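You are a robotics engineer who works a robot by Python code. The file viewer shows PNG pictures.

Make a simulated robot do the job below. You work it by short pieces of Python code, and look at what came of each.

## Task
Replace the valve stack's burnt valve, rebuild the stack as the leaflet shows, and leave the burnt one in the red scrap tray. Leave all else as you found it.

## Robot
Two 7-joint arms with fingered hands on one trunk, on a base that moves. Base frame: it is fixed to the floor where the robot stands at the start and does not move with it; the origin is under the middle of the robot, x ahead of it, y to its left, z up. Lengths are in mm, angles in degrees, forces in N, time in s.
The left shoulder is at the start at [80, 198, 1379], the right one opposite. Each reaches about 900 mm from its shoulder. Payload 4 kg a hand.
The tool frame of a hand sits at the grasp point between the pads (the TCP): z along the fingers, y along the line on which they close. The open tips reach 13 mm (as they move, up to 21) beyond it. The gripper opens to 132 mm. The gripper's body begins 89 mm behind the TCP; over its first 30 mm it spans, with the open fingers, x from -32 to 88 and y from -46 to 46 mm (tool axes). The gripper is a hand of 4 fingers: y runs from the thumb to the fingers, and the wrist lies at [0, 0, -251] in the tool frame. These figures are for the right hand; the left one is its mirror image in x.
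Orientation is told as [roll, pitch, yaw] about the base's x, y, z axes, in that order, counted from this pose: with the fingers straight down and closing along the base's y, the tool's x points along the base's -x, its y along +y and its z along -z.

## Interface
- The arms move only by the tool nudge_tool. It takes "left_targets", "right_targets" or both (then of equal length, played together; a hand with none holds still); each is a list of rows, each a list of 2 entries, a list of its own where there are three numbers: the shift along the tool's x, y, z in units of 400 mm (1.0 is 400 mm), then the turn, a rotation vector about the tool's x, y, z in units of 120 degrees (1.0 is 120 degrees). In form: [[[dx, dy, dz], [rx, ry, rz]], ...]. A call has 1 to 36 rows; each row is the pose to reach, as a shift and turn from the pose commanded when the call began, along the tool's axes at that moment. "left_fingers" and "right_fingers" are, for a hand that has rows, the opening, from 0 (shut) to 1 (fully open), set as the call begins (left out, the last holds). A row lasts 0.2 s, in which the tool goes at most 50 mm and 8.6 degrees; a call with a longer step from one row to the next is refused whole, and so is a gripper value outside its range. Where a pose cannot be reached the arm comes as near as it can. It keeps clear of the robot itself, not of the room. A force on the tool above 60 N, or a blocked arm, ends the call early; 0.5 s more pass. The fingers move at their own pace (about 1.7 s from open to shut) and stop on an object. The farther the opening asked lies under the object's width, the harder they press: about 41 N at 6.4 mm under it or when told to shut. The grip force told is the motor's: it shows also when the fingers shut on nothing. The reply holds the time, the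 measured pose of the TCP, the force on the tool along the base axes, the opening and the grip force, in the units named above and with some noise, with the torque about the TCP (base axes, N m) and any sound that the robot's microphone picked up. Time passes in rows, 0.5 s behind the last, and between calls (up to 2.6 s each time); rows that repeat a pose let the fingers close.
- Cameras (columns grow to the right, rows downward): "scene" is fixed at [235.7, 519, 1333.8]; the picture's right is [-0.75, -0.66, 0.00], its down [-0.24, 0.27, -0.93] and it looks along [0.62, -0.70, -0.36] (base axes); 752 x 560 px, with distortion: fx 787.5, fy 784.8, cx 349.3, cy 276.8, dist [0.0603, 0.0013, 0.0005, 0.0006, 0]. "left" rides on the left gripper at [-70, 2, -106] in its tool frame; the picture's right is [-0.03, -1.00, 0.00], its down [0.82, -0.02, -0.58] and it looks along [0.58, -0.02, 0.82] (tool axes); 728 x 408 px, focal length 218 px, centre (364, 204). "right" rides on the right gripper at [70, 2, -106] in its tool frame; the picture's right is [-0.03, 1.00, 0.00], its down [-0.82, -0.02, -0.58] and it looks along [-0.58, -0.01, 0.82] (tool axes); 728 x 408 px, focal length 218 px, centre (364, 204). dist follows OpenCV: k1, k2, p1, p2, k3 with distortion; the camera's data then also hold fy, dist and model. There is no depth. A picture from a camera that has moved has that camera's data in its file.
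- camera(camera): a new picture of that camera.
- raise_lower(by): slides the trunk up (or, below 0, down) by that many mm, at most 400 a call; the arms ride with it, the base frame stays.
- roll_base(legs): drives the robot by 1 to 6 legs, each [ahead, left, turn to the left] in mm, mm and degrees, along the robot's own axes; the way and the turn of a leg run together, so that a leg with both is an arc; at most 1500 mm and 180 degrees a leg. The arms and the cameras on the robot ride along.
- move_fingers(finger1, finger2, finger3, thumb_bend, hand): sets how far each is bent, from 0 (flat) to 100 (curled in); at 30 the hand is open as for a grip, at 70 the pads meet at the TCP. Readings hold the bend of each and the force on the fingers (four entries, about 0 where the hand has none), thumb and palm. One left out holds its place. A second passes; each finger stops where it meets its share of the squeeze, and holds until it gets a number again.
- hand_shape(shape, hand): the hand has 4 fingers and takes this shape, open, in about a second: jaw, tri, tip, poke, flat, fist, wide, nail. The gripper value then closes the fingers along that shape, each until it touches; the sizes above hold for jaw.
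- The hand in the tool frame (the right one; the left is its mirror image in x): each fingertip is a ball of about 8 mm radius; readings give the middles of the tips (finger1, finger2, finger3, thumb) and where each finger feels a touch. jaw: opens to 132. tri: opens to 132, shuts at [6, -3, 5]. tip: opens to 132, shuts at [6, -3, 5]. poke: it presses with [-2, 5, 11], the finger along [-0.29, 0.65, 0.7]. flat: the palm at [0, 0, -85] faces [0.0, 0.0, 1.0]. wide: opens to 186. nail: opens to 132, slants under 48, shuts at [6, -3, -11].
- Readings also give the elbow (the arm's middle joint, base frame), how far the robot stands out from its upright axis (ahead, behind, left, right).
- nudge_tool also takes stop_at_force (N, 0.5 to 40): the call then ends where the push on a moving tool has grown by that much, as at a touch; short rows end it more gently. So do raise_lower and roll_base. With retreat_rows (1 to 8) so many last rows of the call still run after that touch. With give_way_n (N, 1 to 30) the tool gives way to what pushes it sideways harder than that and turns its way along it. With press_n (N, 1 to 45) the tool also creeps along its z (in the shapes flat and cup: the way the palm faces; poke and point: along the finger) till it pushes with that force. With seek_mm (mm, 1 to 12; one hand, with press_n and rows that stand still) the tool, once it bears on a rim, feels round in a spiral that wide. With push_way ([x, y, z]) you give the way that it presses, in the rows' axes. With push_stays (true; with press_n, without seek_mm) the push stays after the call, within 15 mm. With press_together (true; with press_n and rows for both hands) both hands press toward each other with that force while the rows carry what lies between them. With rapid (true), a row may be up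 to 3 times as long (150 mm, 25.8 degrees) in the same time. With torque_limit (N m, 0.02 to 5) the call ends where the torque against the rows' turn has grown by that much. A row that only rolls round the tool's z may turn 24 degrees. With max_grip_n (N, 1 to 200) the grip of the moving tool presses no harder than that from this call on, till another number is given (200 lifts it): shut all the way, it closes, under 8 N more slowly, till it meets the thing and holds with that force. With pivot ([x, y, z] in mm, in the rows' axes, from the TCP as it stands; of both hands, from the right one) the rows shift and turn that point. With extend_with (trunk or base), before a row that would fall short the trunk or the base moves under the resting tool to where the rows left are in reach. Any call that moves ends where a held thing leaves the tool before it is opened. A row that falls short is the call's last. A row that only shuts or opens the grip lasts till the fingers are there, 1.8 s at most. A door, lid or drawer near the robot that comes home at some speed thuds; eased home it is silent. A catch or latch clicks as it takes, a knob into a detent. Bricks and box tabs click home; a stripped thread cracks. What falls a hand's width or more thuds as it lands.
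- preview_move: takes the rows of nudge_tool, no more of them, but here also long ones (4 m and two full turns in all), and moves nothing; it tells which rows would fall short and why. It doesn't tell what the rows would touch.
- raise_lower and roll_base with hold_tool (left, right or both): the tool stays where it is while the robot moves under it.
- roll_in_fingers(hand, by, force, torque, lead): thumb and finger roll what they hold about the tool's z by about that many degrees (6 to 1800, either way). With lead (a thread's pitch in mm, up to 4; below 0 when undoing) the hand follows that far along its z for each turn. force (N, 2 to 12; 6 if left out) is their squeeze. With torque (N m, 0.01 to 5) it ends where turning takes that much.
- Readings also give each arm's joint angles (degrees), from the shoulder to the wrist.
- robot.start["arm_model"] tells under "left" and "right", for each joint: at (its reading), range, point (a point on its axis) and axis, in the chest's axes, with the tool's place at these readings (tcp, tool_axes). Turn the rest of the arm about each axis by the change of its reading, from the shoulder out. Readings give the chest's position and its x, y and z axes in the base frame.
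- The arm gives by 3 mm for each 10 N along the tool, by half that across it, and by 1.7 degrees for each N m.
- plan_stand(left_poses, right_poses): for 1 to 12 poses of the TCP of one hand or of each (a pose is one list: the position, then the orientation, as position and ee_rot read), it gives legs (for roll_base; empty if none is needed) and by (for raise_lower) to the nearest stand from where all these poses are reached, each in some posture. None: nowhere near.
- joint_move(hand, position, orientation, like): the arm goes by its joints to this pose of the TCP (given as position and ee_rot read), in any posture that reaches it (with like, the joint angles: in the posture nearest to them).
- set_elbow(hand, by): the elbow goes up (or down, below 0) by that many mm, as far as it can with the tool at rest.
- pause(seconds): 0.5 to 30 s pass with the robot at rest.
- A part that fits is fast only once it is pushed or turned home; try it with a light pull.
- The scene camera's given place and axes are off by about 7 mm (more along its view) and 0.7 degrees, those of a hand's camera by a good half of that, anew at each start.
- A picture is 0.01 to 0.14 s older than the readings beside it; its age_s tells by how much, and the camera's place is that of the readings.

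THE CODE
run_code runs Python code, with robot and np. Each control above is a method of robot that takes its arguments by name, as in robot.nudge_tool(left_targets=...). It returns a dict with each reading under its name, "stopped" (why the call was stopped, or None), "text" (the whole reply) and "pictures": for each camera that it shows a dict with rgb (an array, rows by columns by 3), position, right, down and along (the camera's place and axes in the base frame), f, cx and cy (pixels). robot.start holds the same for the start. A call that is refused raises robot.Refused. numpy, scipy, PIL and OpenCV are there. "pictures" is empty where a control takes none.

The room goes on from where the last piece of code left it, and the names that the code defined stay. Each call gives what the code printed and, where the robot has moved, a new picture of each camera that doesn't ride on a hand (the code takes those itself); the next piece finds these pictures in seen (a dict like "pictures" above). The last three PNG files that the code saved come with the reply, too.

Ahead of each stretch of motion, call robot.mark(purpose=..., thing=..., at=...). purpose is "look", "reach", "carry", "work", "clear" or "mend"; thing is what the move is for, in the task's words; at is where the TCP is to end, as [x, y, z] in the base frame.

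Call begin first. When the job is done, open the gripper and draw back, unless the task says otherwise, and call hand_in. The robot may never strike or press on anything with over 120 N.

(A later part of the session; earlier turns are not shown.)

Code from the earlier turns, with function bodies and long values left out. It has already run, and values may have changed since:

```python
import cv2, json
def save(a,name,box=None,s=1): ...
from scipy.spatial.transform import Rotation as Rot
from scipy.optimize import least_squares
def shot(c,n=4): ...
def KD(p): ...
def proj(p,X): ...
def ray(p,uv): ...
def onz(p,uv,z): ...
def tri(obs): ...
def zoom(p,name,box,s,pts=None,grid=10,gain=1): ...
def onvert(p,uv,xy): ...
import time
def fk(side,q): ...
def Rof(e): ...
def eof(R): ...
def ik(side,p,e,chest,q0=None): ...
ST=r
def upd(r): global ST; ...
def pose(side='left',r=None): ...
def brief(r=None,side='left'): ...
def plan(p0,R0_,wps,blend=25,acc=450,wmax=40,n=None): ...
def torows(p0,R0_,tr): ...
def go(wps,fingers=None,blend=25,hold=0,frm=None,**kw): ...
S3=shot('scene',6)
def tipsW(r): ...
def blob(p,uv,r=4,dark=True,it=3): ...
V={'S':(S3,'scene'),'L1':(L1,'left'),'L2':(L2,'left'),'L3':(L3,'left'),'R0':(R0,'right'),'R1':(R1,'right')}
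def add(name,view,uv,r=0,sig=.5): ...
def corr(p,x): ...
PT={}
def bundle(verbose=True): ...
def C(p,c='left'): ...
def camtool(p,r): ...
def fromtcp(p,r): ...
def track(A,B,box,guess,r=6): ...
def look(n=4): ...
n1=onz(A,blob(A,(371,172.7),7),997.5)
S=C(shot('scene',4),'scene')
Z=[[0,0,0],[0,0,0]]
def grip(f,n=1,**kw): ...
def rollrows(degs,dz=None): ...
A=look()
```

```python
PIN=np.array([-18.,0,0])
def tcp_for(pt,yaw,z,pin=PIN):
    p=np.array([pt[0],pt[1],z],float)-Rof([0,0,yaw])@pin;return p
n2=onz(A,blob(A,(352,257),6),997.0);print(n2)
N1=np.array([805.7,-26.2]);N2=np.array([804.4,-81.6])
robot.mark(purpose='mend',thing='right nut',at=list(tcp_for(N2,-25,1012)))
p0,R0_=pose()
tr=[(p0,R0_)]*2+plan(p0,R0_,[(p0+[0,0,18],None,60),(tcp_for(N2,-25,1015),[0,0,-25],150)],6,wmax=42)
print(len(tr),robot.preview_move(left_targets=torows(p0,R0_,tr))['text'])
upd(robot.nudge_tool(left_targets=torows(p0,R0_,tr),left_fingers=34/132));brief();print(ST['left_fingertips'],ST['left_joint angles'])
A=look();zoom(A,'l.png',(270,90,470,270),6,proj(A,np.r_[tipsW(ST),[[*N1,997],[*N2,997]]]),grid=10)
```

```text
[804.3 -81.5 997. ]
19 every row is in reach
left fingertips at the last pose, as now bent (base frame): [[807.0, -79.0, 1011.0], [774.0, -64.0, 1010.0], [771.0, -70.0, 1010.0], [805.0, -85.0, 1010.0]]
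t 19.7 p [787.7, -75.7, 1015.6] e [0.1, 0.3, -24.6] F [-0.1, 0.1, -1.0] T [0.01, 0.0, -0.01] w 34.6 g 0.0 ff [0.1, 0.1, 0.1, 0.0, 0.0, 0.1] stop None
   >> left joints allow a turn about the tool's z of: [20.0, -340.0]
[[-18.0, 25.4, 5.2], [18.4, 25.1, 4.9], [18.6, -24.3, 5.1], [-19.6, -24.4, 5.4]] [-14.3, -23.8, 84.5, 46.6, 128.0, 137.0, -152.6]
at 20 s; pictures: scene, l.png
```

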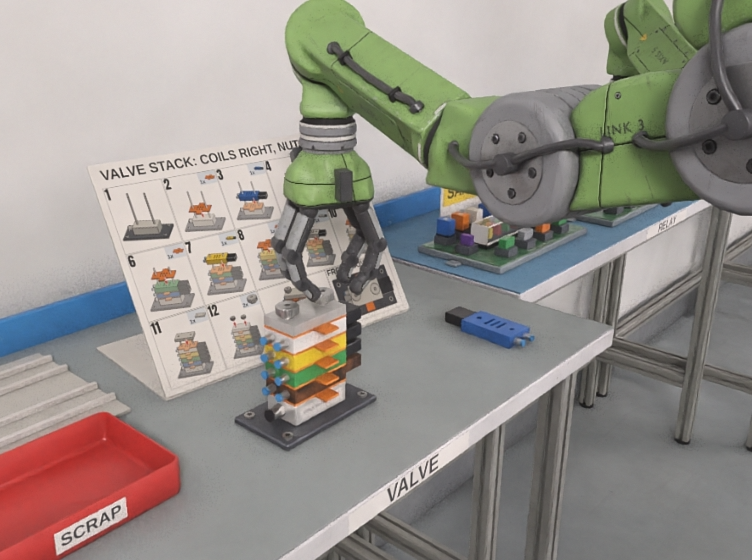

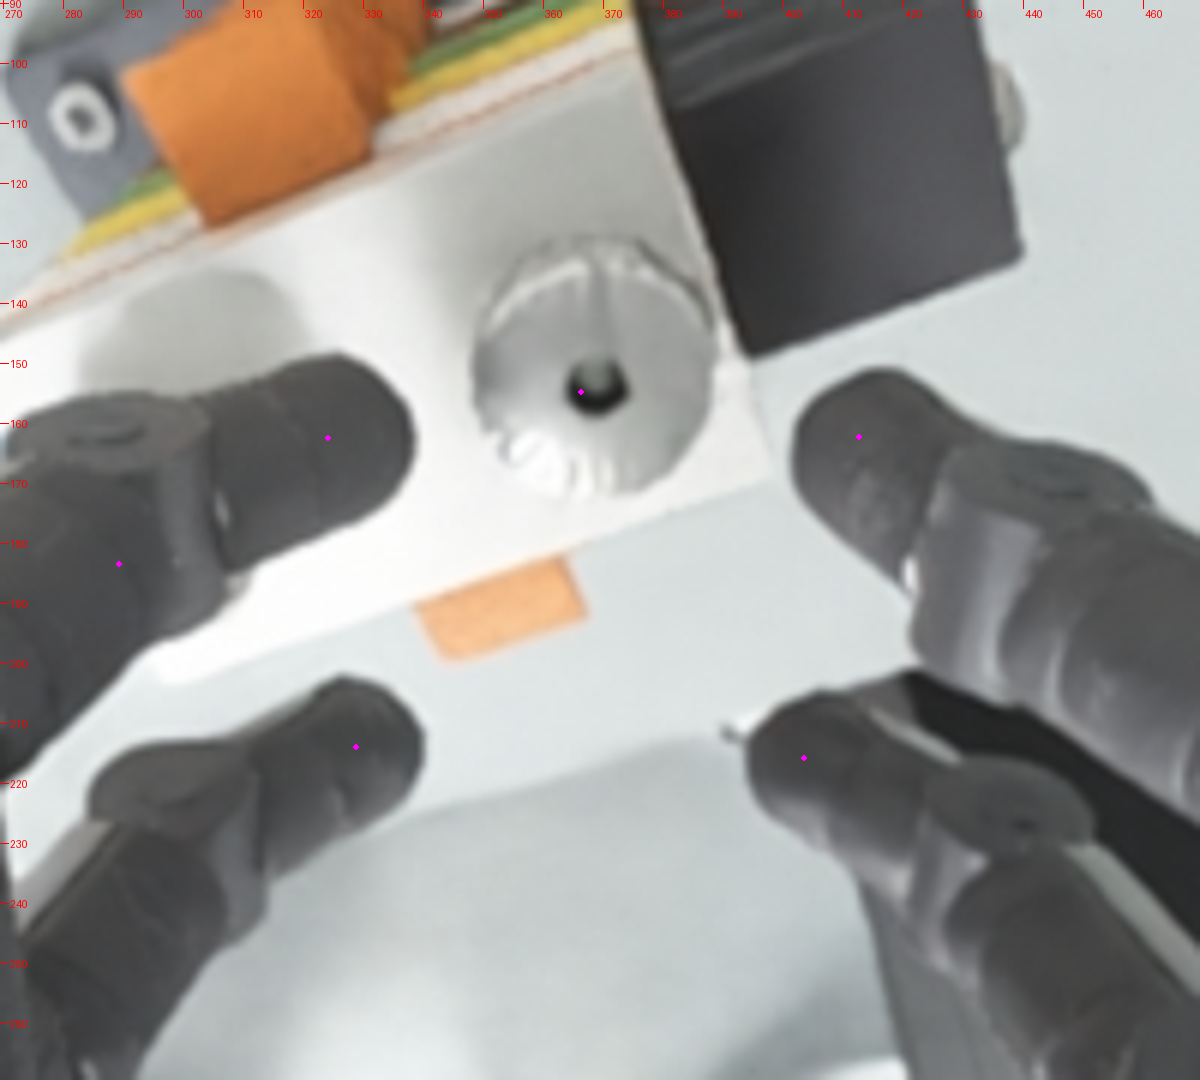

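```python
n2=onz(A,(368.8,153.3),997.0);print(n2)
robot.mark(purpose='reach',thing='right nut',at=list(tcp_for(n2,-25,998)))
go([(tcp_for(n2,-25,1009),[0,0,-25],40),(tcp_for(n2,-25,998),None,25)],blend=3,stop_at_force=4)
robot.mark(purpose='work',thing='right nut',at=list(ST['left_position']))
grip(16/132,1,max_grip_n=40)
print([l for l in ST['text'].split('\n') if l.startswith('left')])
A=look();zoom(A,'l.png',(290,110,450,270),6,proj(A,np.r_[tipsW(ST),[[*n2[:2],997]]]),grid=10)
```

```text
[804.8 -83.4 997. ]
t 20.9 p [791.8, -74.8, 997.8] e [-0.1, 0.0, -25.2] F [-0.2, -0.6, -0.4] T [0.0, 0.02, -0.01] w 34.6 g 0.0 ff [0.1, 0.0, 0.0, 0.0, 0.1, 0.0] stop None
   >> left joints allow a turn about the tool's z of: [20.0, -340.0]
t 22.2 p [791.0, -76.2, 996.2] e [0.1, -0.2, -25.3] F [3.6, -1.5, -0.2] T [-0.02, 0.05, -0.03] w 19.2 g 25.1 ff [25.3, 0.0, 0.0, 0.0, 25.6, 0.0] stop None
   >> left joints allow a turn about the tool's z of: [20.0, -340.0]
[[-18.1, 18.7, 3.5], [17.8, 4.9, 0.3], [17.6, -5.1, 0.0], [-18.5, -16.8, 3.5]]
['left_position: [791.0, -76.2, 996.2]', 'left_ee_rot: [0.1, -0.2, -25.3]', 'left_contact_force: [3.6, -1.5, -0.2]', 'left_mean force: [0.9, -0.52, 0.0]', 'left_ft_torque: [-0.02, 0.05, -0.03]', 'left_width: 19.2', 'left_finger_force: 25.1', 'left_shape: tip', 'left_bend: [65.0, 73.0, 73.0, 64.0]', 'left_finger forces: [25.3, 0.0, 0.0, 0.0, 25.6, 0.0]', 'left_fingertips: [[-18.1, 18.7, 3.5], [17.8, 4.9, 0.3], [17.6, -5.1, 0.0], [-18.5, -16.8, 3.5]]', 'left_touch: [[-17.3, 13.3, 4.1], -, -, [-17.4, -12.6, 4.2]]', 'left_joint angles: [-14.3, -23.0, 80.7, 47.9, 130.8, 133.3, -150.7]', 'left_elbow: [494.5, -1.5, 1205.8]', "left joints allow a turn about the tool's z of: [20.0, -340.0]"]
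at 22 s; pictures: scene, l.png
```

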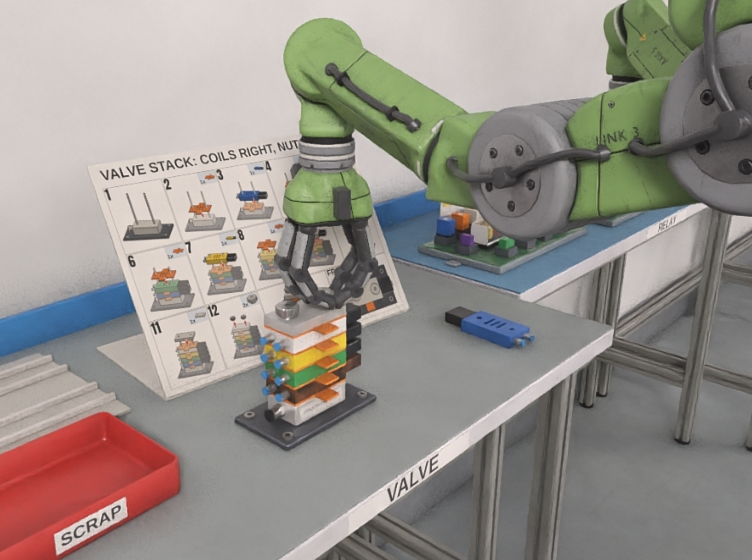

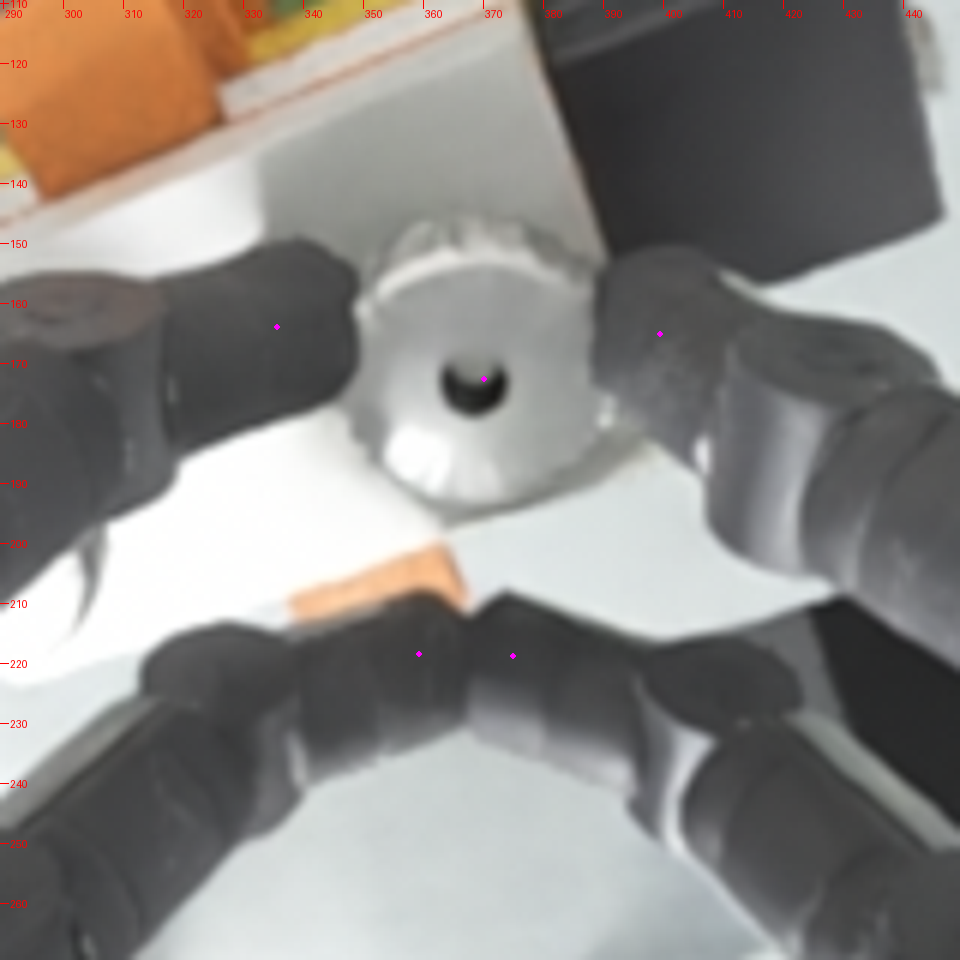

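```python
import re
def prev_tips(row):
    t=robot.preview_move(left_targets=[row])['text']
    l=[x for x in t.split('\n') if x.startswith('left fingertips')][0]
    return np.array(json.loads(l.split(': ')[-1]))
def cmdpose(n=14,seed=0):
    rng=np.random.default_rng(seed);rows=[];obs=[]
    for i in range(n):
        s=rng.uniform(-1,1,3)*(250 if i%2 else 3); rows.append(s);obs.append(prev_tips([list(s/400),[0,0,0]]))
    p0,R0_=pose();tips=np.array(ST['left_fingertips'])
    def f(x):
        R=Rot.from_rotvec(np.radians(x[3:6])).as_matrix()@R0_
        return np.concatenate([((tips+s)@R.T+p0+x[:3]-o).mean(0) for s,o in zip(rows,obs)])
    s=least_squares(f,np.zeros(6));R=Rot.from_rotvec(np.radians(s.x[3:6])).as_matrix()@R0_
    return p0+s.x[:3],R,np.std(s.fun)
t0=time.time();c=cmdpose();np.set_printoptions(precision=2);print(c[0],eof(c[1]),c[2],time.time()-t0,ST['left_position'],ST['left_ee_rot'])
c=cmdpose(seed=1);print(c[0],eof(c[1]),c[2])
np.set_printoptions(precision=1)
```

```text
[789.83 -74.86 997.5 ] [ -0.01  -0.37 -25.11] 0.14438782737476968 4.756577014923096 [791.0, -76.2, 996.2] [0.1, -0.2, -25.3]
[789.79 -74.84 997.41] [ -0.01  -0.44 -25.1 ] 0.14155927968899956
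at 22 s; pictures: scene
```

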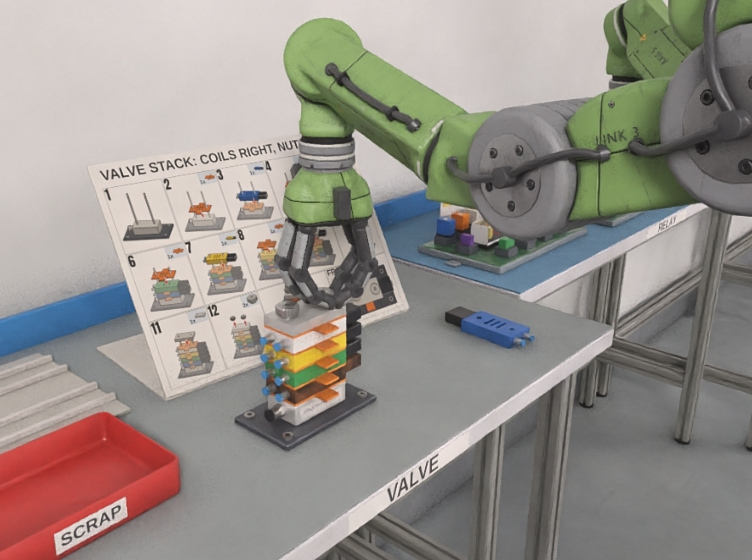

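```python
def tz(r=None,piv=(-16,0,0)):
    r=r or ST;p,R=pose('left',r);return (np.array(r['left_ft_torque'])-np.cross(R@np.array(piv)/1000,r['left_contact_force']))[2]
piv=[-15.7,0.4,0]
upd(robot.nudge_tool(left_targets=rollrows([-2,-4,-6]),pivot=piv,torque_limit=1.0));brief();print(tz(),ST['left_touch'])
A=look();zoom(A,'l.png',(290,110,450,270),6,grid=10)
```

```text
t 23.3 p [791.1, -78.0, 996.5] e [0.1, -0.2, -19.1] F [2.0, -1.7, 0.6] T [0.02, -0.01, -0.06] w 16.6 g 9.6 ff [12.5, 0.1, 0.1, 0.0, 11.9, 0.1] stop None
   >> left joints allow a turn about the tool's z of: [30.0, -340.0]
-0.044768455152995414 [[-16.9, 12.9, 4.7], None, None, [-18.3, -11.2, 5.4]]
at 23 s; pictures: scene, l.png
```

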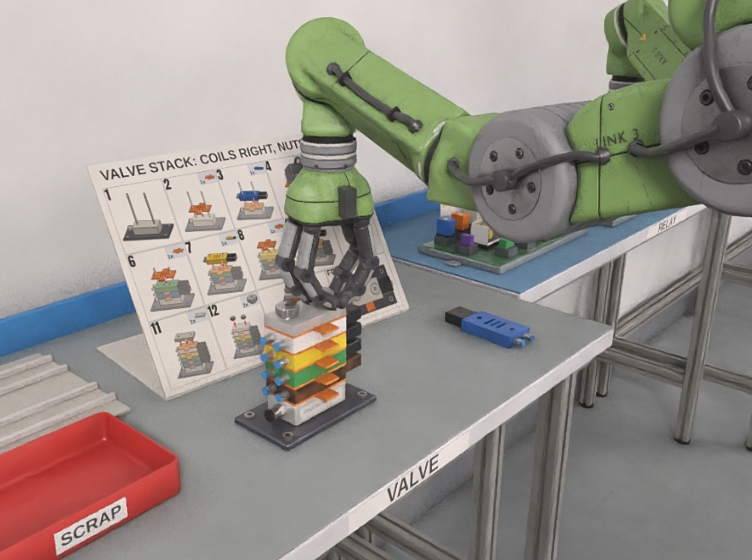

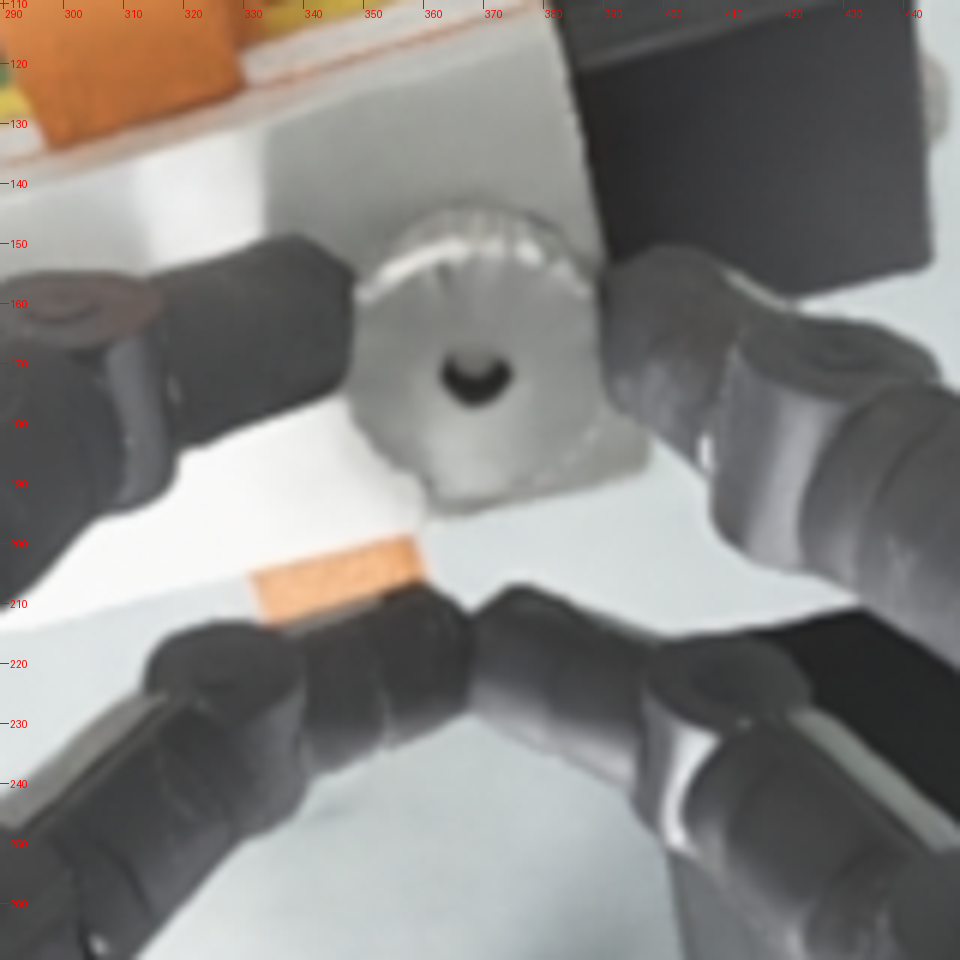

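```python
def turnrows(total,step=8.4):
    n=int(np.ceil(abs(total)/step))+1
    w=np.ones(n);w[0]=w[-1]=.5
    return list(np.cumsum(w)/w.sum()*total)
Sa=shot('scene',6);Aa=A;ST_a=ST
piv=[-16.5,0.3,0]
a=turnrows(-(208+19))
upd(robot.nudge_tool(left_targets=[Z]+rollrows(a),left_fingers=0,max_grip_n=30,pivot=piv,torque_limit=1.0));brief();print(tz(),ST['left_touch'],ST['left_fingertips'])
A=look();zoom(A,'l.png',(290,110,450,270),6,grid=10)
S=C(shot('scene',6),'scene');zoom(S,'b.png',(240,240,380,355),7)
```

```text
t 29.8 p [817.4, -75.9, 997.3] e [0.1, 0.0, -152.2] F [-5.4, -1.2, 0.0] T [0.02, 0.04, -0.05] w 16.9 g 30.0 ff [28.2, 0.0, 0.1, 0.0, 29.9, 0.1] stop None
   >> left joints allow a turn about the tool's z of: [260.0, -110.0]
-0.026688148998763005 [[-16.2, 13.2, 4.7], None, None, [-17.6, -12.5, 5.6]] [[-17.5, 17.5, 4.9], [18.5, 4.6, 0.8], [17.8, -5.8, -0.5], [-18.1, -16.1, 4.5]]
at 30 s; pictures: scene, l.png, b.png
```

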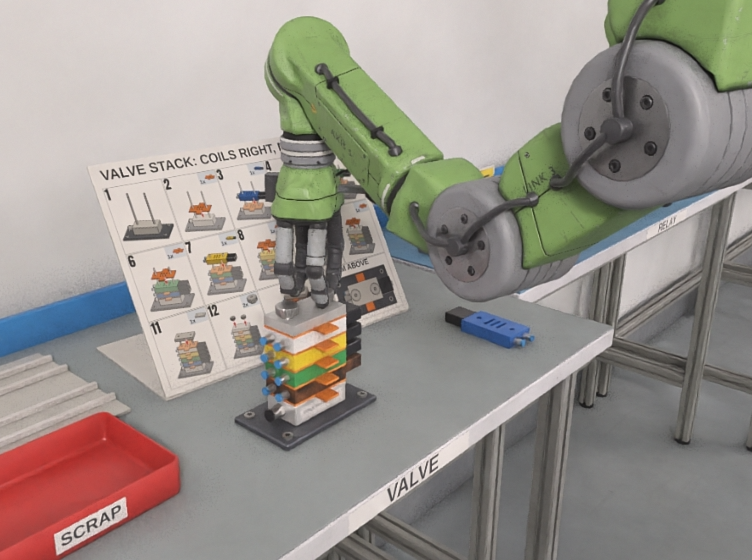

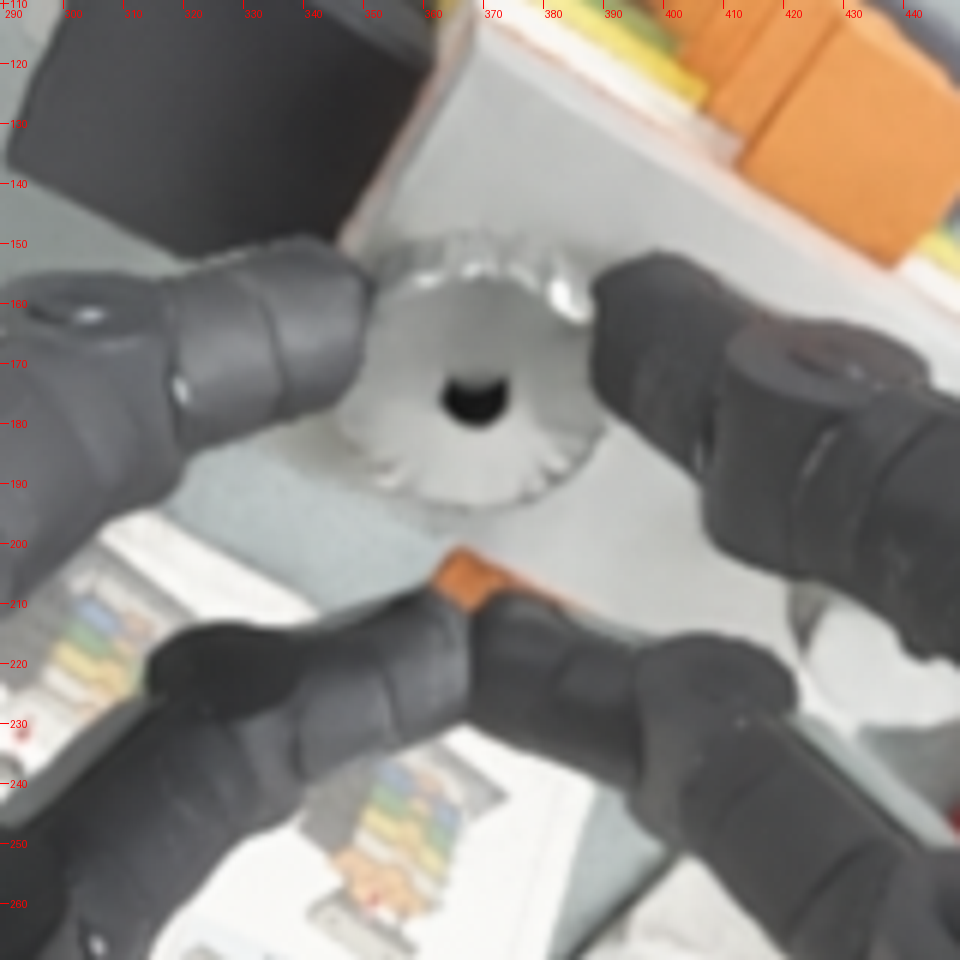

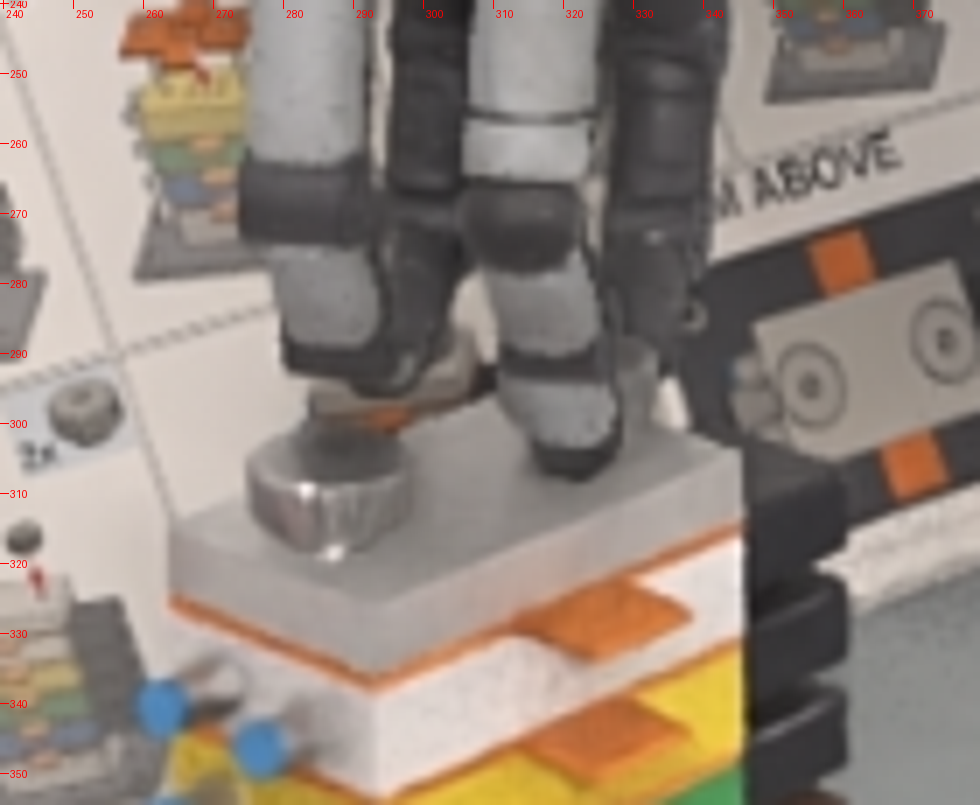

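```python
def yawof(R): return eof(R)[2]
CY={'y':208.}
def arc(p0,R0_,NX,y0,y1,z0,z1,step,pin=PIN):
    a=np.array(turnrows(y1-y0,step));f=a/(y1-y0)
    start=tcp_for(NX,y0,z0,pin);off=p0-start
    dR=Rot.from_matrix(R0_@Rof([0,0,y0]).T).as_rotvec()
    tr=[]
    for ai,fi in zip(a,f):
        k=max(0,1-fi*3)
        tr.append((tcp_for(NX,y0+ai,z0+(z1-z0)*fi,pin)+off*k,Rot.from_rotvec(dR*k).as_matrix()@Rof([0,0,y0+ai])))
    return tr
def rows_unwrapped(p0,R0_,tr):
    rows=torows(p0,R0_,tr);prev=np.zeros(3)
    for r in rows:
        v=np.array(r[1])*120;n=np.linalg.norm(v)
        if n>1:
            alt=v/n*(n-360)
            if np.linalg.norm(alt-prev)<np.linalg.norm(v-prev): v=alt
        prev=v;r[1]=list(v/120)
    return rows
def swing(NX,y1,z1,fingers,step=20,wait=2,**kw):
    p0,R0_,_=cmdpose(8)
    y0=yawof(R0_);y0+=360*round((CY['y']-y0)/360)
    tr=[(p0,R0_)]*wait+arc(p0,R0_,NX,y0,y1,p0[2],z1,step)
    r=upd(robot.nudge_tool(left_targets=rows_unwrapped(p0,R0_,tr),left_fingers=fingers,rapid=step>8.5,**kw));CY['y']=y1;brief(r);return r
NX2=np.array([804.7,-82.7])
swing(NX2,-33,998.5,30/132)
print(ST['left_fingertips'],ST['left_joint angles'])
A=look();zoom(A,'l.png',(290,110,450,270),6,proj(A,np.r_[tipsW(ST),[[*NX2,998]]]),grid=10)
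S=C(shot('scene',6),'scene');zoom(S,'b.png',(240,240,380,355),7)
```

```text
t 34.8 p [790.6, -72.6, 1000.1] e [0.1, 0.1, -33.2] F [0.0, -0.1, -0.3] T [-0.07, 0.01, 0.01] w 29.8 g 0.0 ff [0.0, 0.1, 0.0, 0.0, 0.0, 0.1] stop None
   >> left joints allow a turn about the tool's z of: [20.0, -350.0]
[[-17.3, 22.7, 5.3], [18.0, 22.1, 4.6], [18.3, -23.0, 5.4], [-18.4, -23.4, 4.4]] [-13.9, -24.5, 84.6, 43.2, 132.8, 130.1, -156.8]
at 35 s; pictures: scene, l.png, b.png
```

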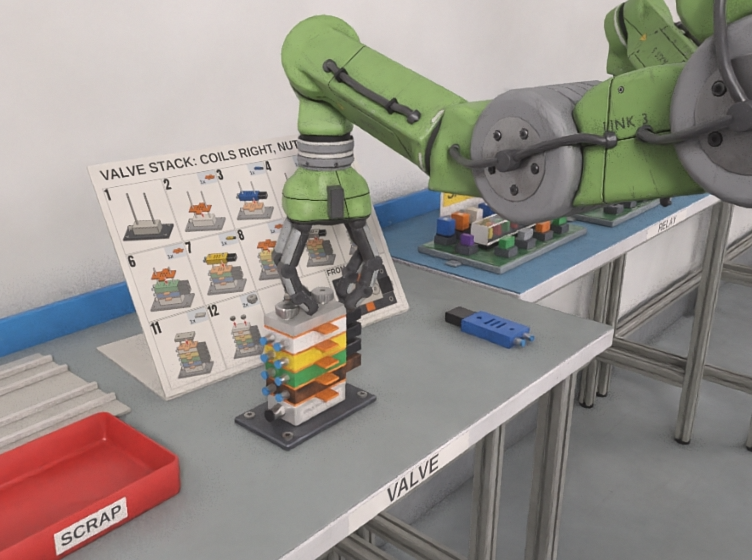

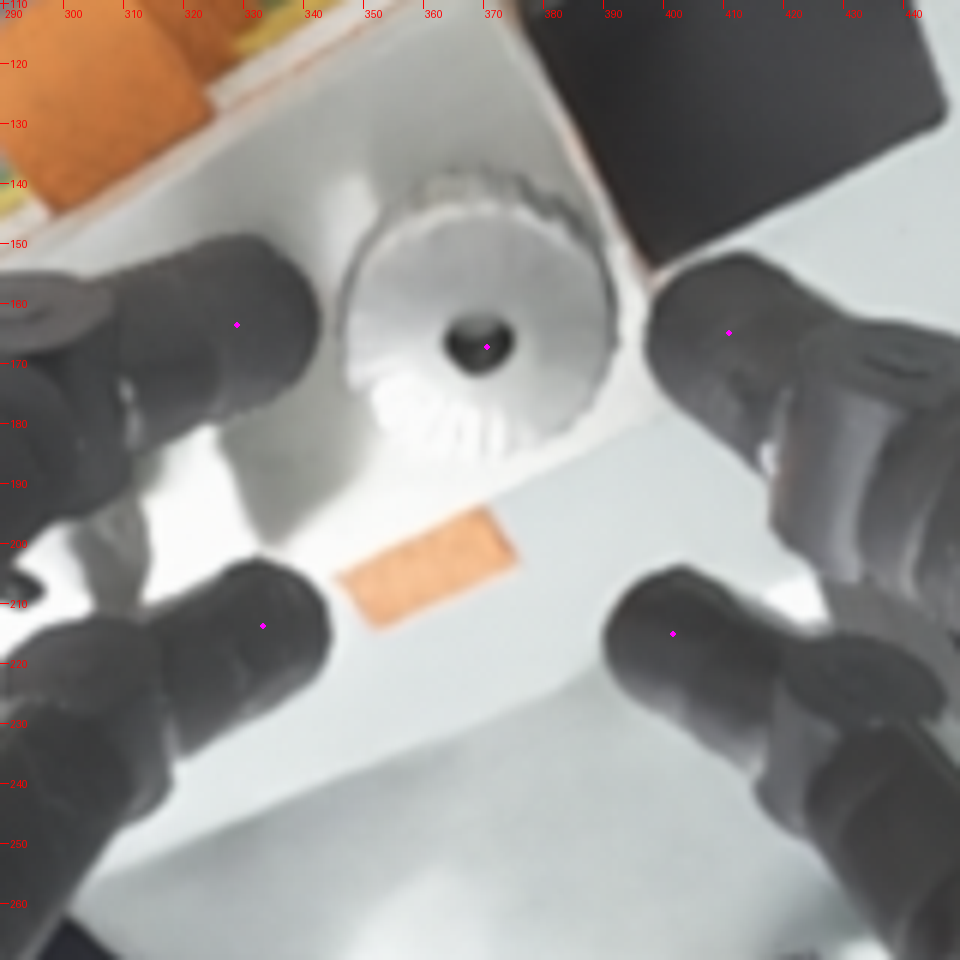

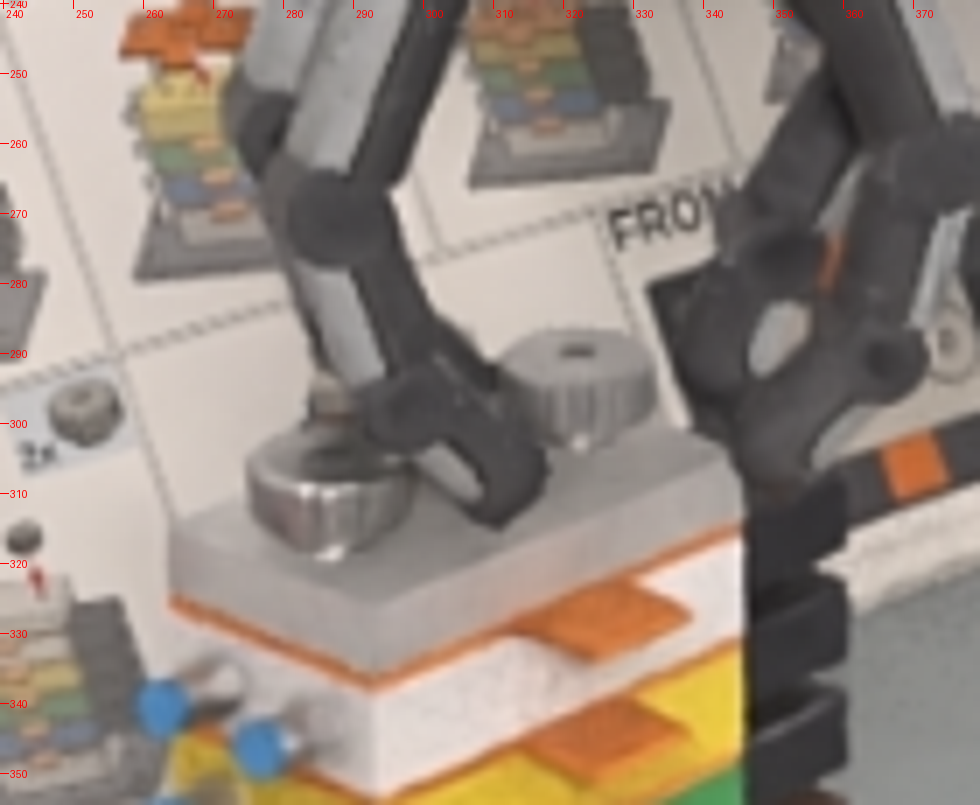

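```python
print(blob(S3,(322.3,290.3),3),blob(S,(322,289.7),3))
def stroke(NX,y1,dz,pull=0,step=17,hold=2,**kw):
    p0,R0_,_=cmdpose(8)
    y0=yawof(R0_);y0+=360*round((CY['y']-y0)/360)
    tr=[(p0,R0_)]*3+arc(p0,R0_,NX,y0,y1,p0[2],p0[2]+dz,step)
    if pull:
        p,R=tr[-1];tr+=[(p+[0,0,pull],R)]*hold
    r=upd(robot.nudge_tool(left_targets=rows_unwrapped(p0,R0_,tr),left_fingers=0,rapid=step>8.5,**kw));CY['y']=y1;brief(r)
    print('cmd z',tr[-1][0][2],'tz',round(tz(piv=PIN),3),r.get('left_touch'),r.get('left_mean force'));return r
stroke(NX2,212,0.0,pull=2.5)
A=look();zoom(A,'l.png',(290,110,450,270),6,grid=10)
```

```text
(np.float64(322.55), np.float64(290.37)) (np.float64(322.23), np.float64(289.89))
t 39.4 p [819.3, -71.6, 999.1] e [-0.5, 0.1, -147.8] F [-0.3, 3.4, -2.5] T [0.04, -0.04, -0.07] w 13.6 g 30.4 ff [26.0, 0.1, 0.0, 0.0, 29.0, 0.1] stop None
   >> left joints allow a turn about the tool's z of: [260.0, -110.0]
cmd z 1000.503058012494 tz -0.015 [[-17.6, 14.2, 4.0], None, None, [-18.2, -11.9, 3.6]] None
at 39 s; pictures: scene, l.png
```

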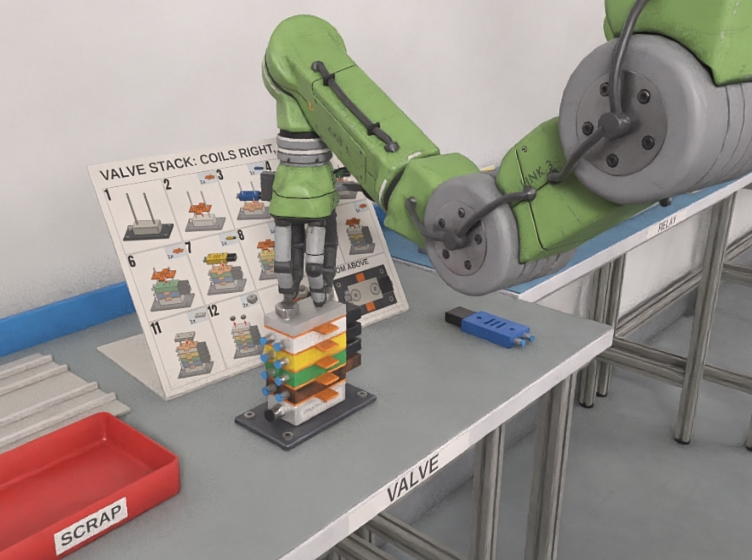

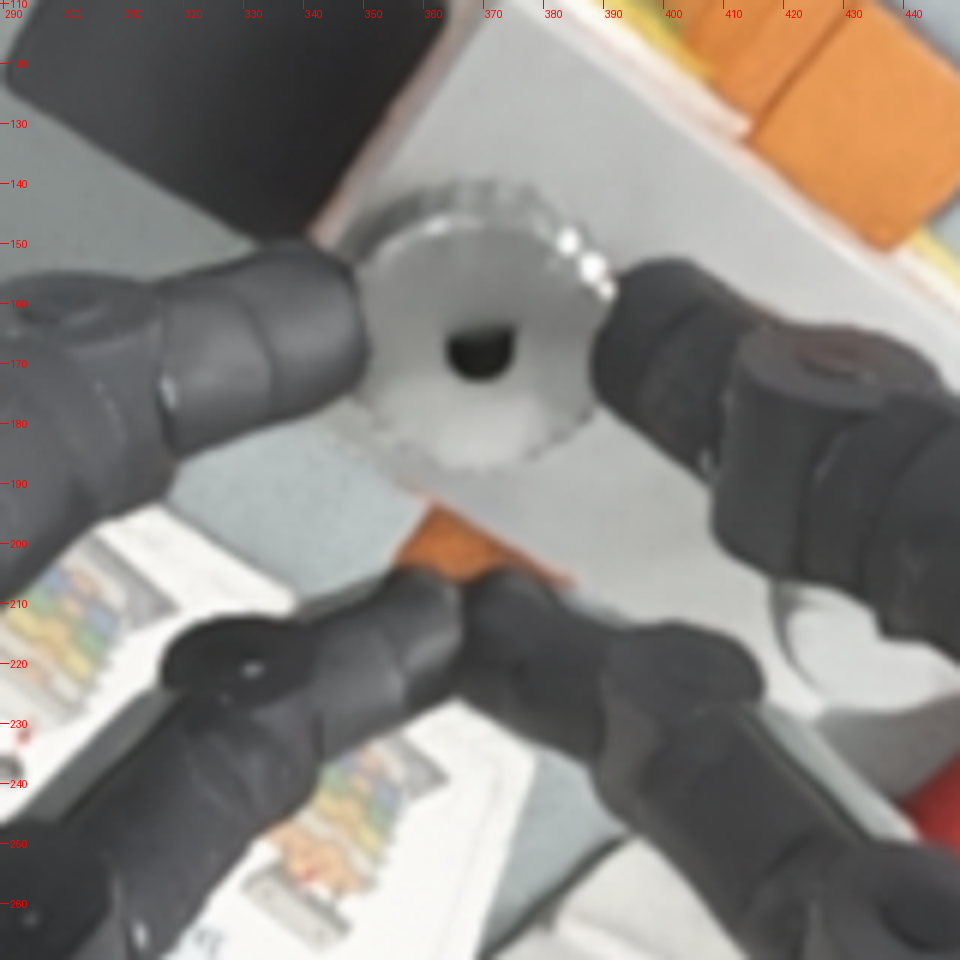

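```python
tot=233+245
for k in range(3):
    swing(NX2,-33,997.5+tot/360,30/132)
    S=shot('scene',3);print('scene hole',blob(S,(322.2,290.4-tot/360*.85),3))
    r=stroke(NX2,212,0.7,pull=3,hold=3);tot+=245
    f=r.get('left_mean force') or r['left_contact_force']
    if f[2]>-1.5 or r['stopped']: break
print(tot)
A=look();zoom(A,'l.png',(290,110,450,270),6,grid=10)
```

```text
t 45.0 p [788.9, -72.7, 998.1] e [0.3, 0.2, -32.9] F [0.0, -0.8, 0.2] T [0.03, 0.08, -0.03] w 30.2 g 0.0 ff [0.0, 0.1, 0.1, 0.0, 0.0, 0.1] stop None
   >> left joints allow a turn about the tool's z of: [20.0, -350.0]
scene hole (np.float64(322.22), np.float64(289.47))
t 49.9 p [819.1, -72.5, 999.8] e [-0.2, 0.1, -148.0] F [1.8, 1.9, -5.2] T [0.07, -0.1, -0.04] w 12.4 g 30.0 ff [26.7, 0.0, 0.0, 0.0, 28.2, 0.0] stop None
   >> left joints allow a turn about the tool's z of: [260.0, -110.0]
cmd z 1001.9904397311202 tz -0.028 [[-19.0, 12.5, 4.3], None, None, [-17.9, -11.8, 5.5]] [0.47, 2.22, -4.74]
t 55.8 p [789.8, -72.4, 999.8] e [0.1, 0.2, -33.3] F [0.9, 0.4, -0.5] T [0.04, 0.0, 0.01] w 31.3 g 0.1 ff [0.0, 0.0, 0.0, 0.0, 0.0, 0.1] stop None
   >> left joints allow a turn about the tool's z of: [20.0, -350.0]
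scene hole (np.float64(322.02), np.float64(288.97))
t 61.1 p [821.3, -71.1, 1001.2] e [-0.1, 0.4, -148.3] F [-1.5, 1.2, -6.4] T [0.1, -0.09, -0.06] w 13.8 g 29.9 ff [26.0, 0.1, 0.0, 0.0, 28.6, 0.0] stop None
   >> left joints allow a turn about the tool's z of: [260.0, -110.0]
cmd z 1003.5336287444263 tz -0.027 [[-19.2, 13.1, 3.7], None, None, [-18.0, -12.2, 4.8]] [-1.91, 1.76, -6.15]
t 66.4 p [790.6, -74.4, 1000.5] e [0.0, 0.2, -33.1] F [-0.4, 0.0, -0.2] T [-0.02, 0.01, 0.01] w 31.2 g 0.0 ff [0.0, 0.1, 0.1, 0.0, 0.1, 0.0] stop None
   >> left joints allow a turn about the tool's z of: [20.0, -350.0]
scene hole (np.float64(322.48), np.float64(288.35))
t 71.4 p [819.8, -71.4, 1001.1] e [-0.1, 0.0, -147.6] F [0.4, 2.3, -6.1] T [0.09, -0.09, -0.06] w 12.9 g 29.5 ff [27.6, 0.0, 0.0, 0.0, 30.2, 0.0] stop None
   >> left joints allow a turn about the tool's z of: [260.0, -110.0]
cmd z 1004.1206438797287 tz -0.029 [[-18.1, 14.0, 4.9], None, None, [-18.8, -11.3, 4.1]] [0.09, 3.57, -5.39]
1213
at 71 s; pictures: scene, l.png
```

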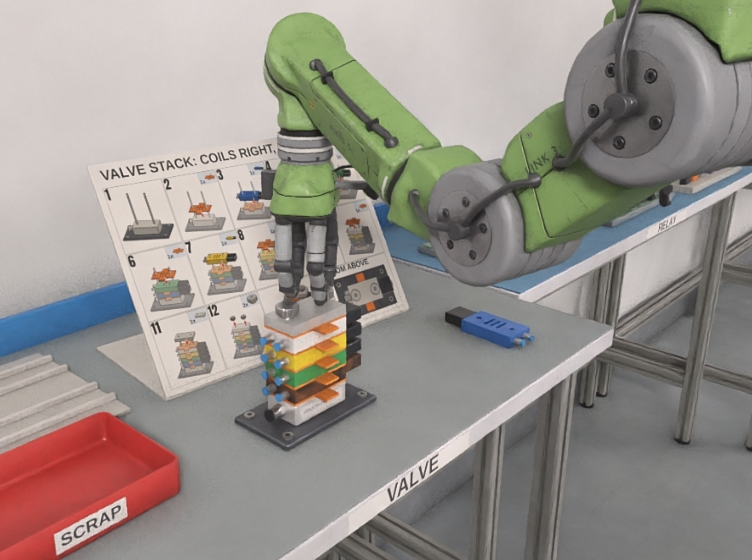

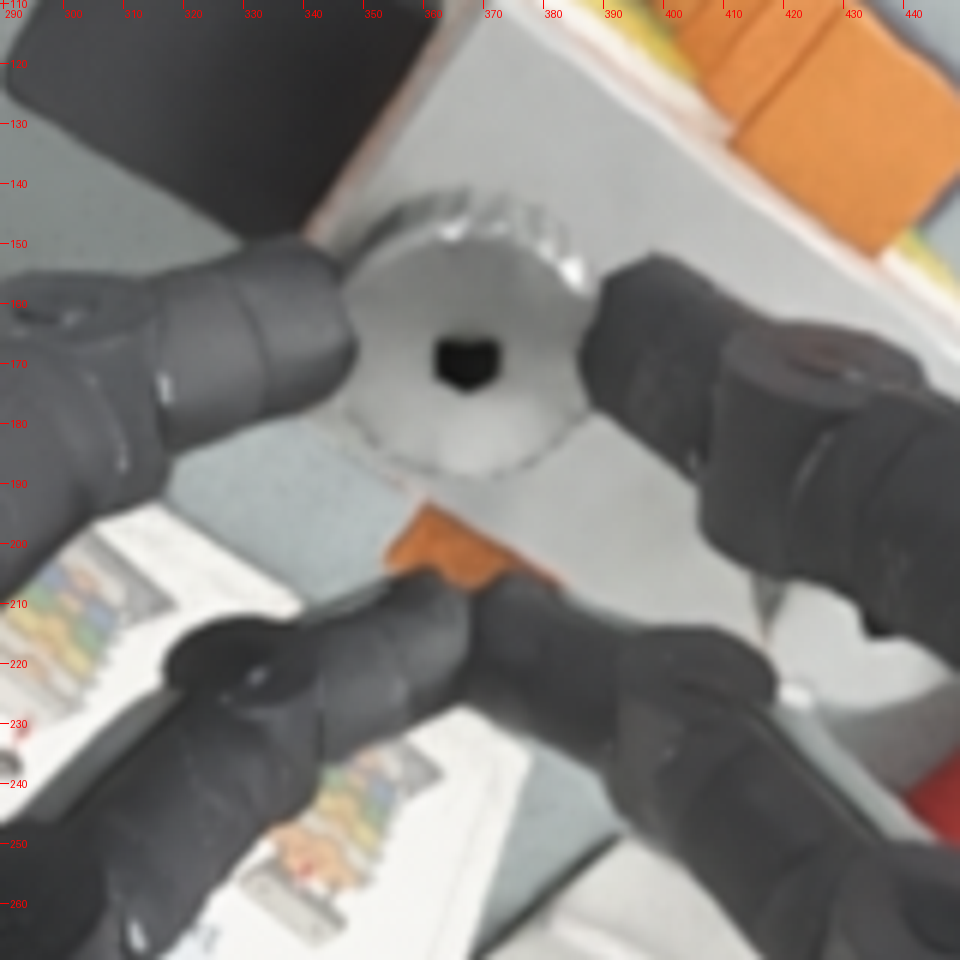

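```python
for k in range(4):
    swing(NX2,-33,997.3+tot/380,30/132)
    S=shot('scene',3);print('scene hole',blob(S,(322.2,290.4-tot/360*.78),3))
    r=stroke(NX2,212,0.65,pull=3,hold=3);tot+=245;print(r['left_elbow'],r['left_joint angles'])
    f=r.get('left_mean force') or r['left_contact_force']
    if f[2]>-1.5 or r['stopped']: break
print(tot)
A=look();zoom(A,'l.png',(290,110,450,270),6,grid=10)
```

```text
t 77.3 p [789.6, -72.9, 1000.2] e [0.0, 0.1, -32.9] F [-1.0, 0.0, -0.1] T [0.01, 0.01, 0.0] w 31.2 g 0.1 ff [0.0, 0.0, 0.1, 0.1, 0.1, 0.1] stop None
   >> left joints allow a turn about the tool's z of: [20.0, -350.0]
scene hole (np.float64(322.62), np.float64(288.0))
t 82.2 p [819.7, -70.9, 1001.5] e [-0.2, 0.4, -147.7] F [0.8, 3.5, -6.1] T [0.1, -0.14, -0.08] w 14.3 g 29.7 ff [26.9, 0.0, 0.0, 0.1, 29.4, 0.0] stop None
   >> left joints allow a turn about the tool's z of: [260.0, -110.0]
cmd z 1004.3046905806909 tz -0.034 [[-18.3, 13.2, 5.3], None, None, [-17.8, -12.1, 3.8]] [0.95, 4.24, -5.28]
[532.7, -8.8, 1153.6] [-13.1, 1.5, 36.4, 77.8, 113.4, 155.1, 68.7]
t 87.7 p [790.4, -73.8, 1002.4] e [0.2, -0.1, -33.0] F [-0.7, 0.4, -0.5] T [0.04, -0.02, 0.01] w 29.7 g 0.1 ff [0.0, 0.0, 0.0, 0.0, 0.0, 0.1] stop None
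   >> left joints allow a turn about the tool's z of: [20.0, -350.0]
scene hole (np.float64(322.29), np.float64(287.18))
t 92.4 p [820.6, -71.7, 1003.4] e [-0.4, 0.2, -147.8] F [-1.9, 4.0, -1.3] T [0.09, 0.02, -0.08] w 12.3 g 29.8 ff [27.2, 0.0, 0.0, 0.1, 31.4, 0.0] stop None
   >> left joints allow a turn about the tool's z of: [260.0, -110.0]
cmd z 1004.7705458075061 tz -0.001 [[-19.3, 14.3, 3.8], None, None, [-19.1, -10.9, 4.6]] [-1.66, 3.71, -1.55]
[534.3, -9.0, 1161.2] [-13.1, 0.4, 39.8, 74.9, 114.1, 154.3, 69.2]
t 97.7 p [790.2, -73.2, 1001.8] e [0.1, 0.1, -33.2] F [-1.3, -1.1, 0.9] T [-0.01, 0.01, 0.0] w 31.3 g 0.0 ff [0.1, 0.0, 0.1, 0.0, 0.0, 0.0] stop None
   >> left joints allow a turn about the tool's z of: [20.0, -350.0]
scene hole (np.float64(322.42), np.float64(286.86))
t 103.8 p [819.8, -72.7, 1006.0] e [0.0, 0.2, -148.1] F [0.9, 0.6, 0.4] T [0.0, 0.0, -0.02] w 13.9 g 30.3 ff [28.1, 0.0, 0.0, 0.0, 28.2, 0.1] stop None
   >> left joints allow a turn about the tool's z of: [260.0, -110.0]
cmd z 1005.1354308399049 tz -0.019 [[-18.4, 13.6, 4.1], None, None, [-18.5, -11.9, 4.7]] [-0.16, 0.34, -0.1]
[536.1, -7.8, 1156.8] [-13.0, 0.8, 38.3, 76.7, 113.6, 155.4, 68.0]
1948
at 104 s; pictures: scene, l.png
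```

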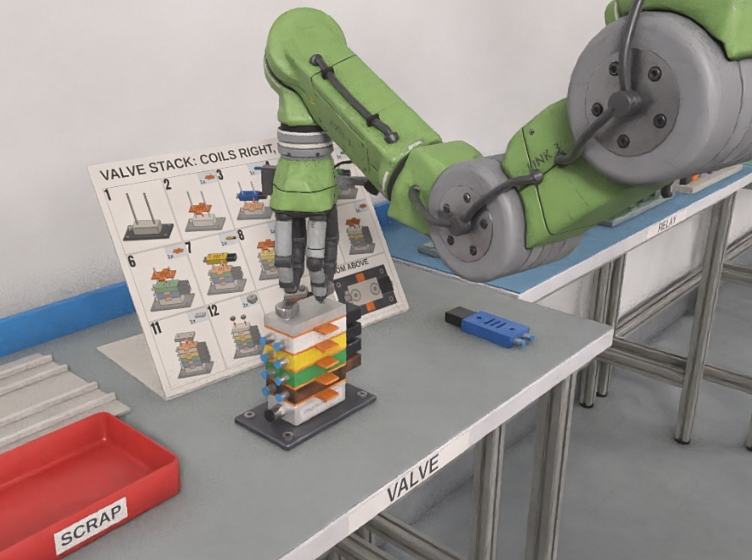

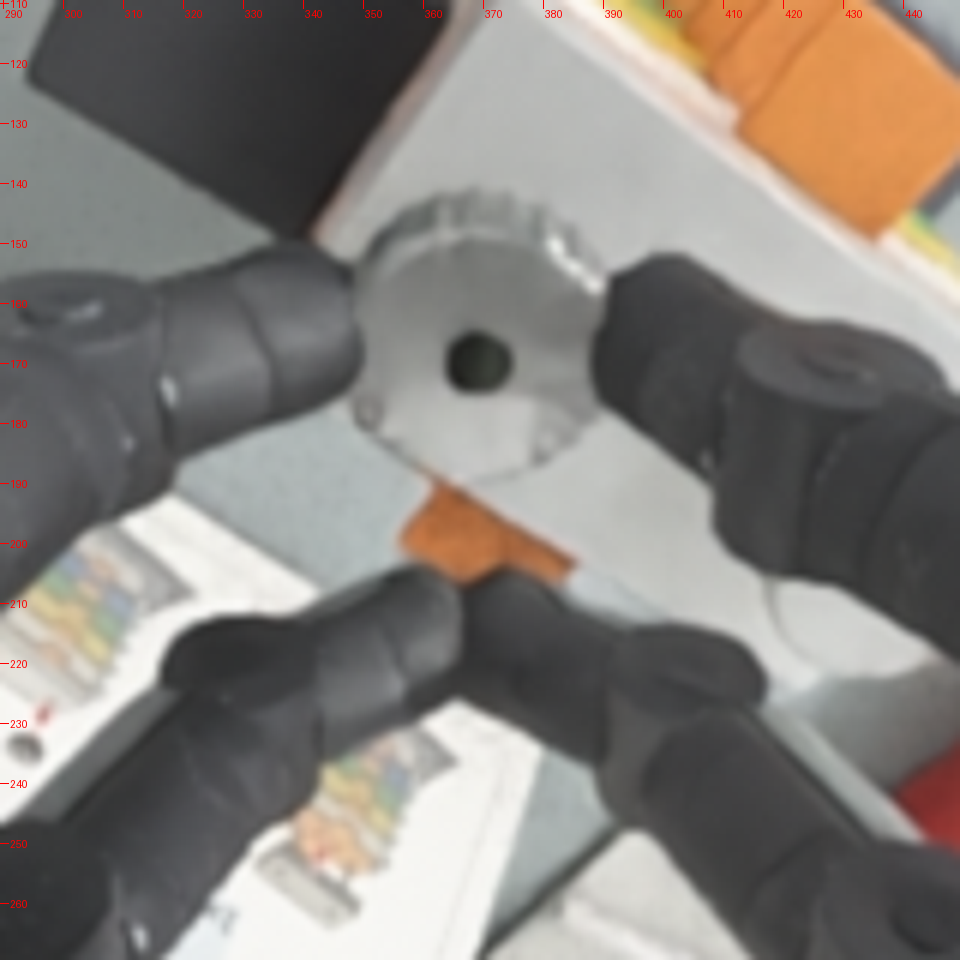

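```python
def gc(wps,**kw):
    p0,R0_,_=cmdpose(8)
    return go(wps,frm=(p0,R0_),**kw)
PK2=np.array([695,-30.])
robot.mark(purpose='carry',thing='right nut',at=list(tcp_for(PK2,90,868)))
p=np.array(ST['left_position'])
gc([(p+[0,0,20],None,60),(tcp_for([715,-50],150,1022),[0,0,150],200),(tcp_for(PK2,100,905),[0,0,100],200),(tcp_for(PK2,90,878),[0,0,90],100)],blend=[8,35,15])
A=look();zoom(A,'l.png',(290,110,450,270),6,grid=10)
gc([(tcp_for(PK2,90,858),[0,0,90],15)],stop_at_force=2.5)
print(ST['left_touch'],ST['left_fingertips'])
A=look();zoom(A,'m.png',(290,110,450,270),6,grid=10)
```

```text
t 108.0 p [693.8, -47.4, 876.5] e [0.1, 0.1, 90.1] F [-1.3, 0.1, -0.6] T [0.01, 0.0, -0.01] w 13.9 g 29.7 ff [28.1, 0.0, 0.0, 0.0, 28.0, 0.1] stop None
   >> left joints allow a turn about the tool's z of: [150.0, -200.0]
t 109.9 p [694.9, -47.1, 866.8] e [0.1, -0.1, 90.1] F [-0.5, 0.5, -0.2] T [0.0, -0.04, 0.0] w 14.0 g 29.6 ff [27.6, 0.1, 0.0, 0.0, 27.6, 0.1] stop stopped in row 7 (left hand): the force on the tool changed by as much as was asked; the commanded pose now lies on the row's line, as far along as the tool got
   >> left joints allow a turn about the tool's z of: [150.0, -200.0]
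   >> stopped in row 7 (left hand): the force on the tool changed by as much as was asked; the commanded pose now lies on the row's line, as far along as the tool got
[[-19.6, 12.6, 4.4], None, None, [-18.0, -12.1, 4.2]] [[-18.5, 18.0, 4.2], [17.4, 4.2, 4.2], [17.9, -4.4, 4.5], [-18.8, -15.5, 3.4]]
at 110 s; pictures: scene, l.png, m.png
```

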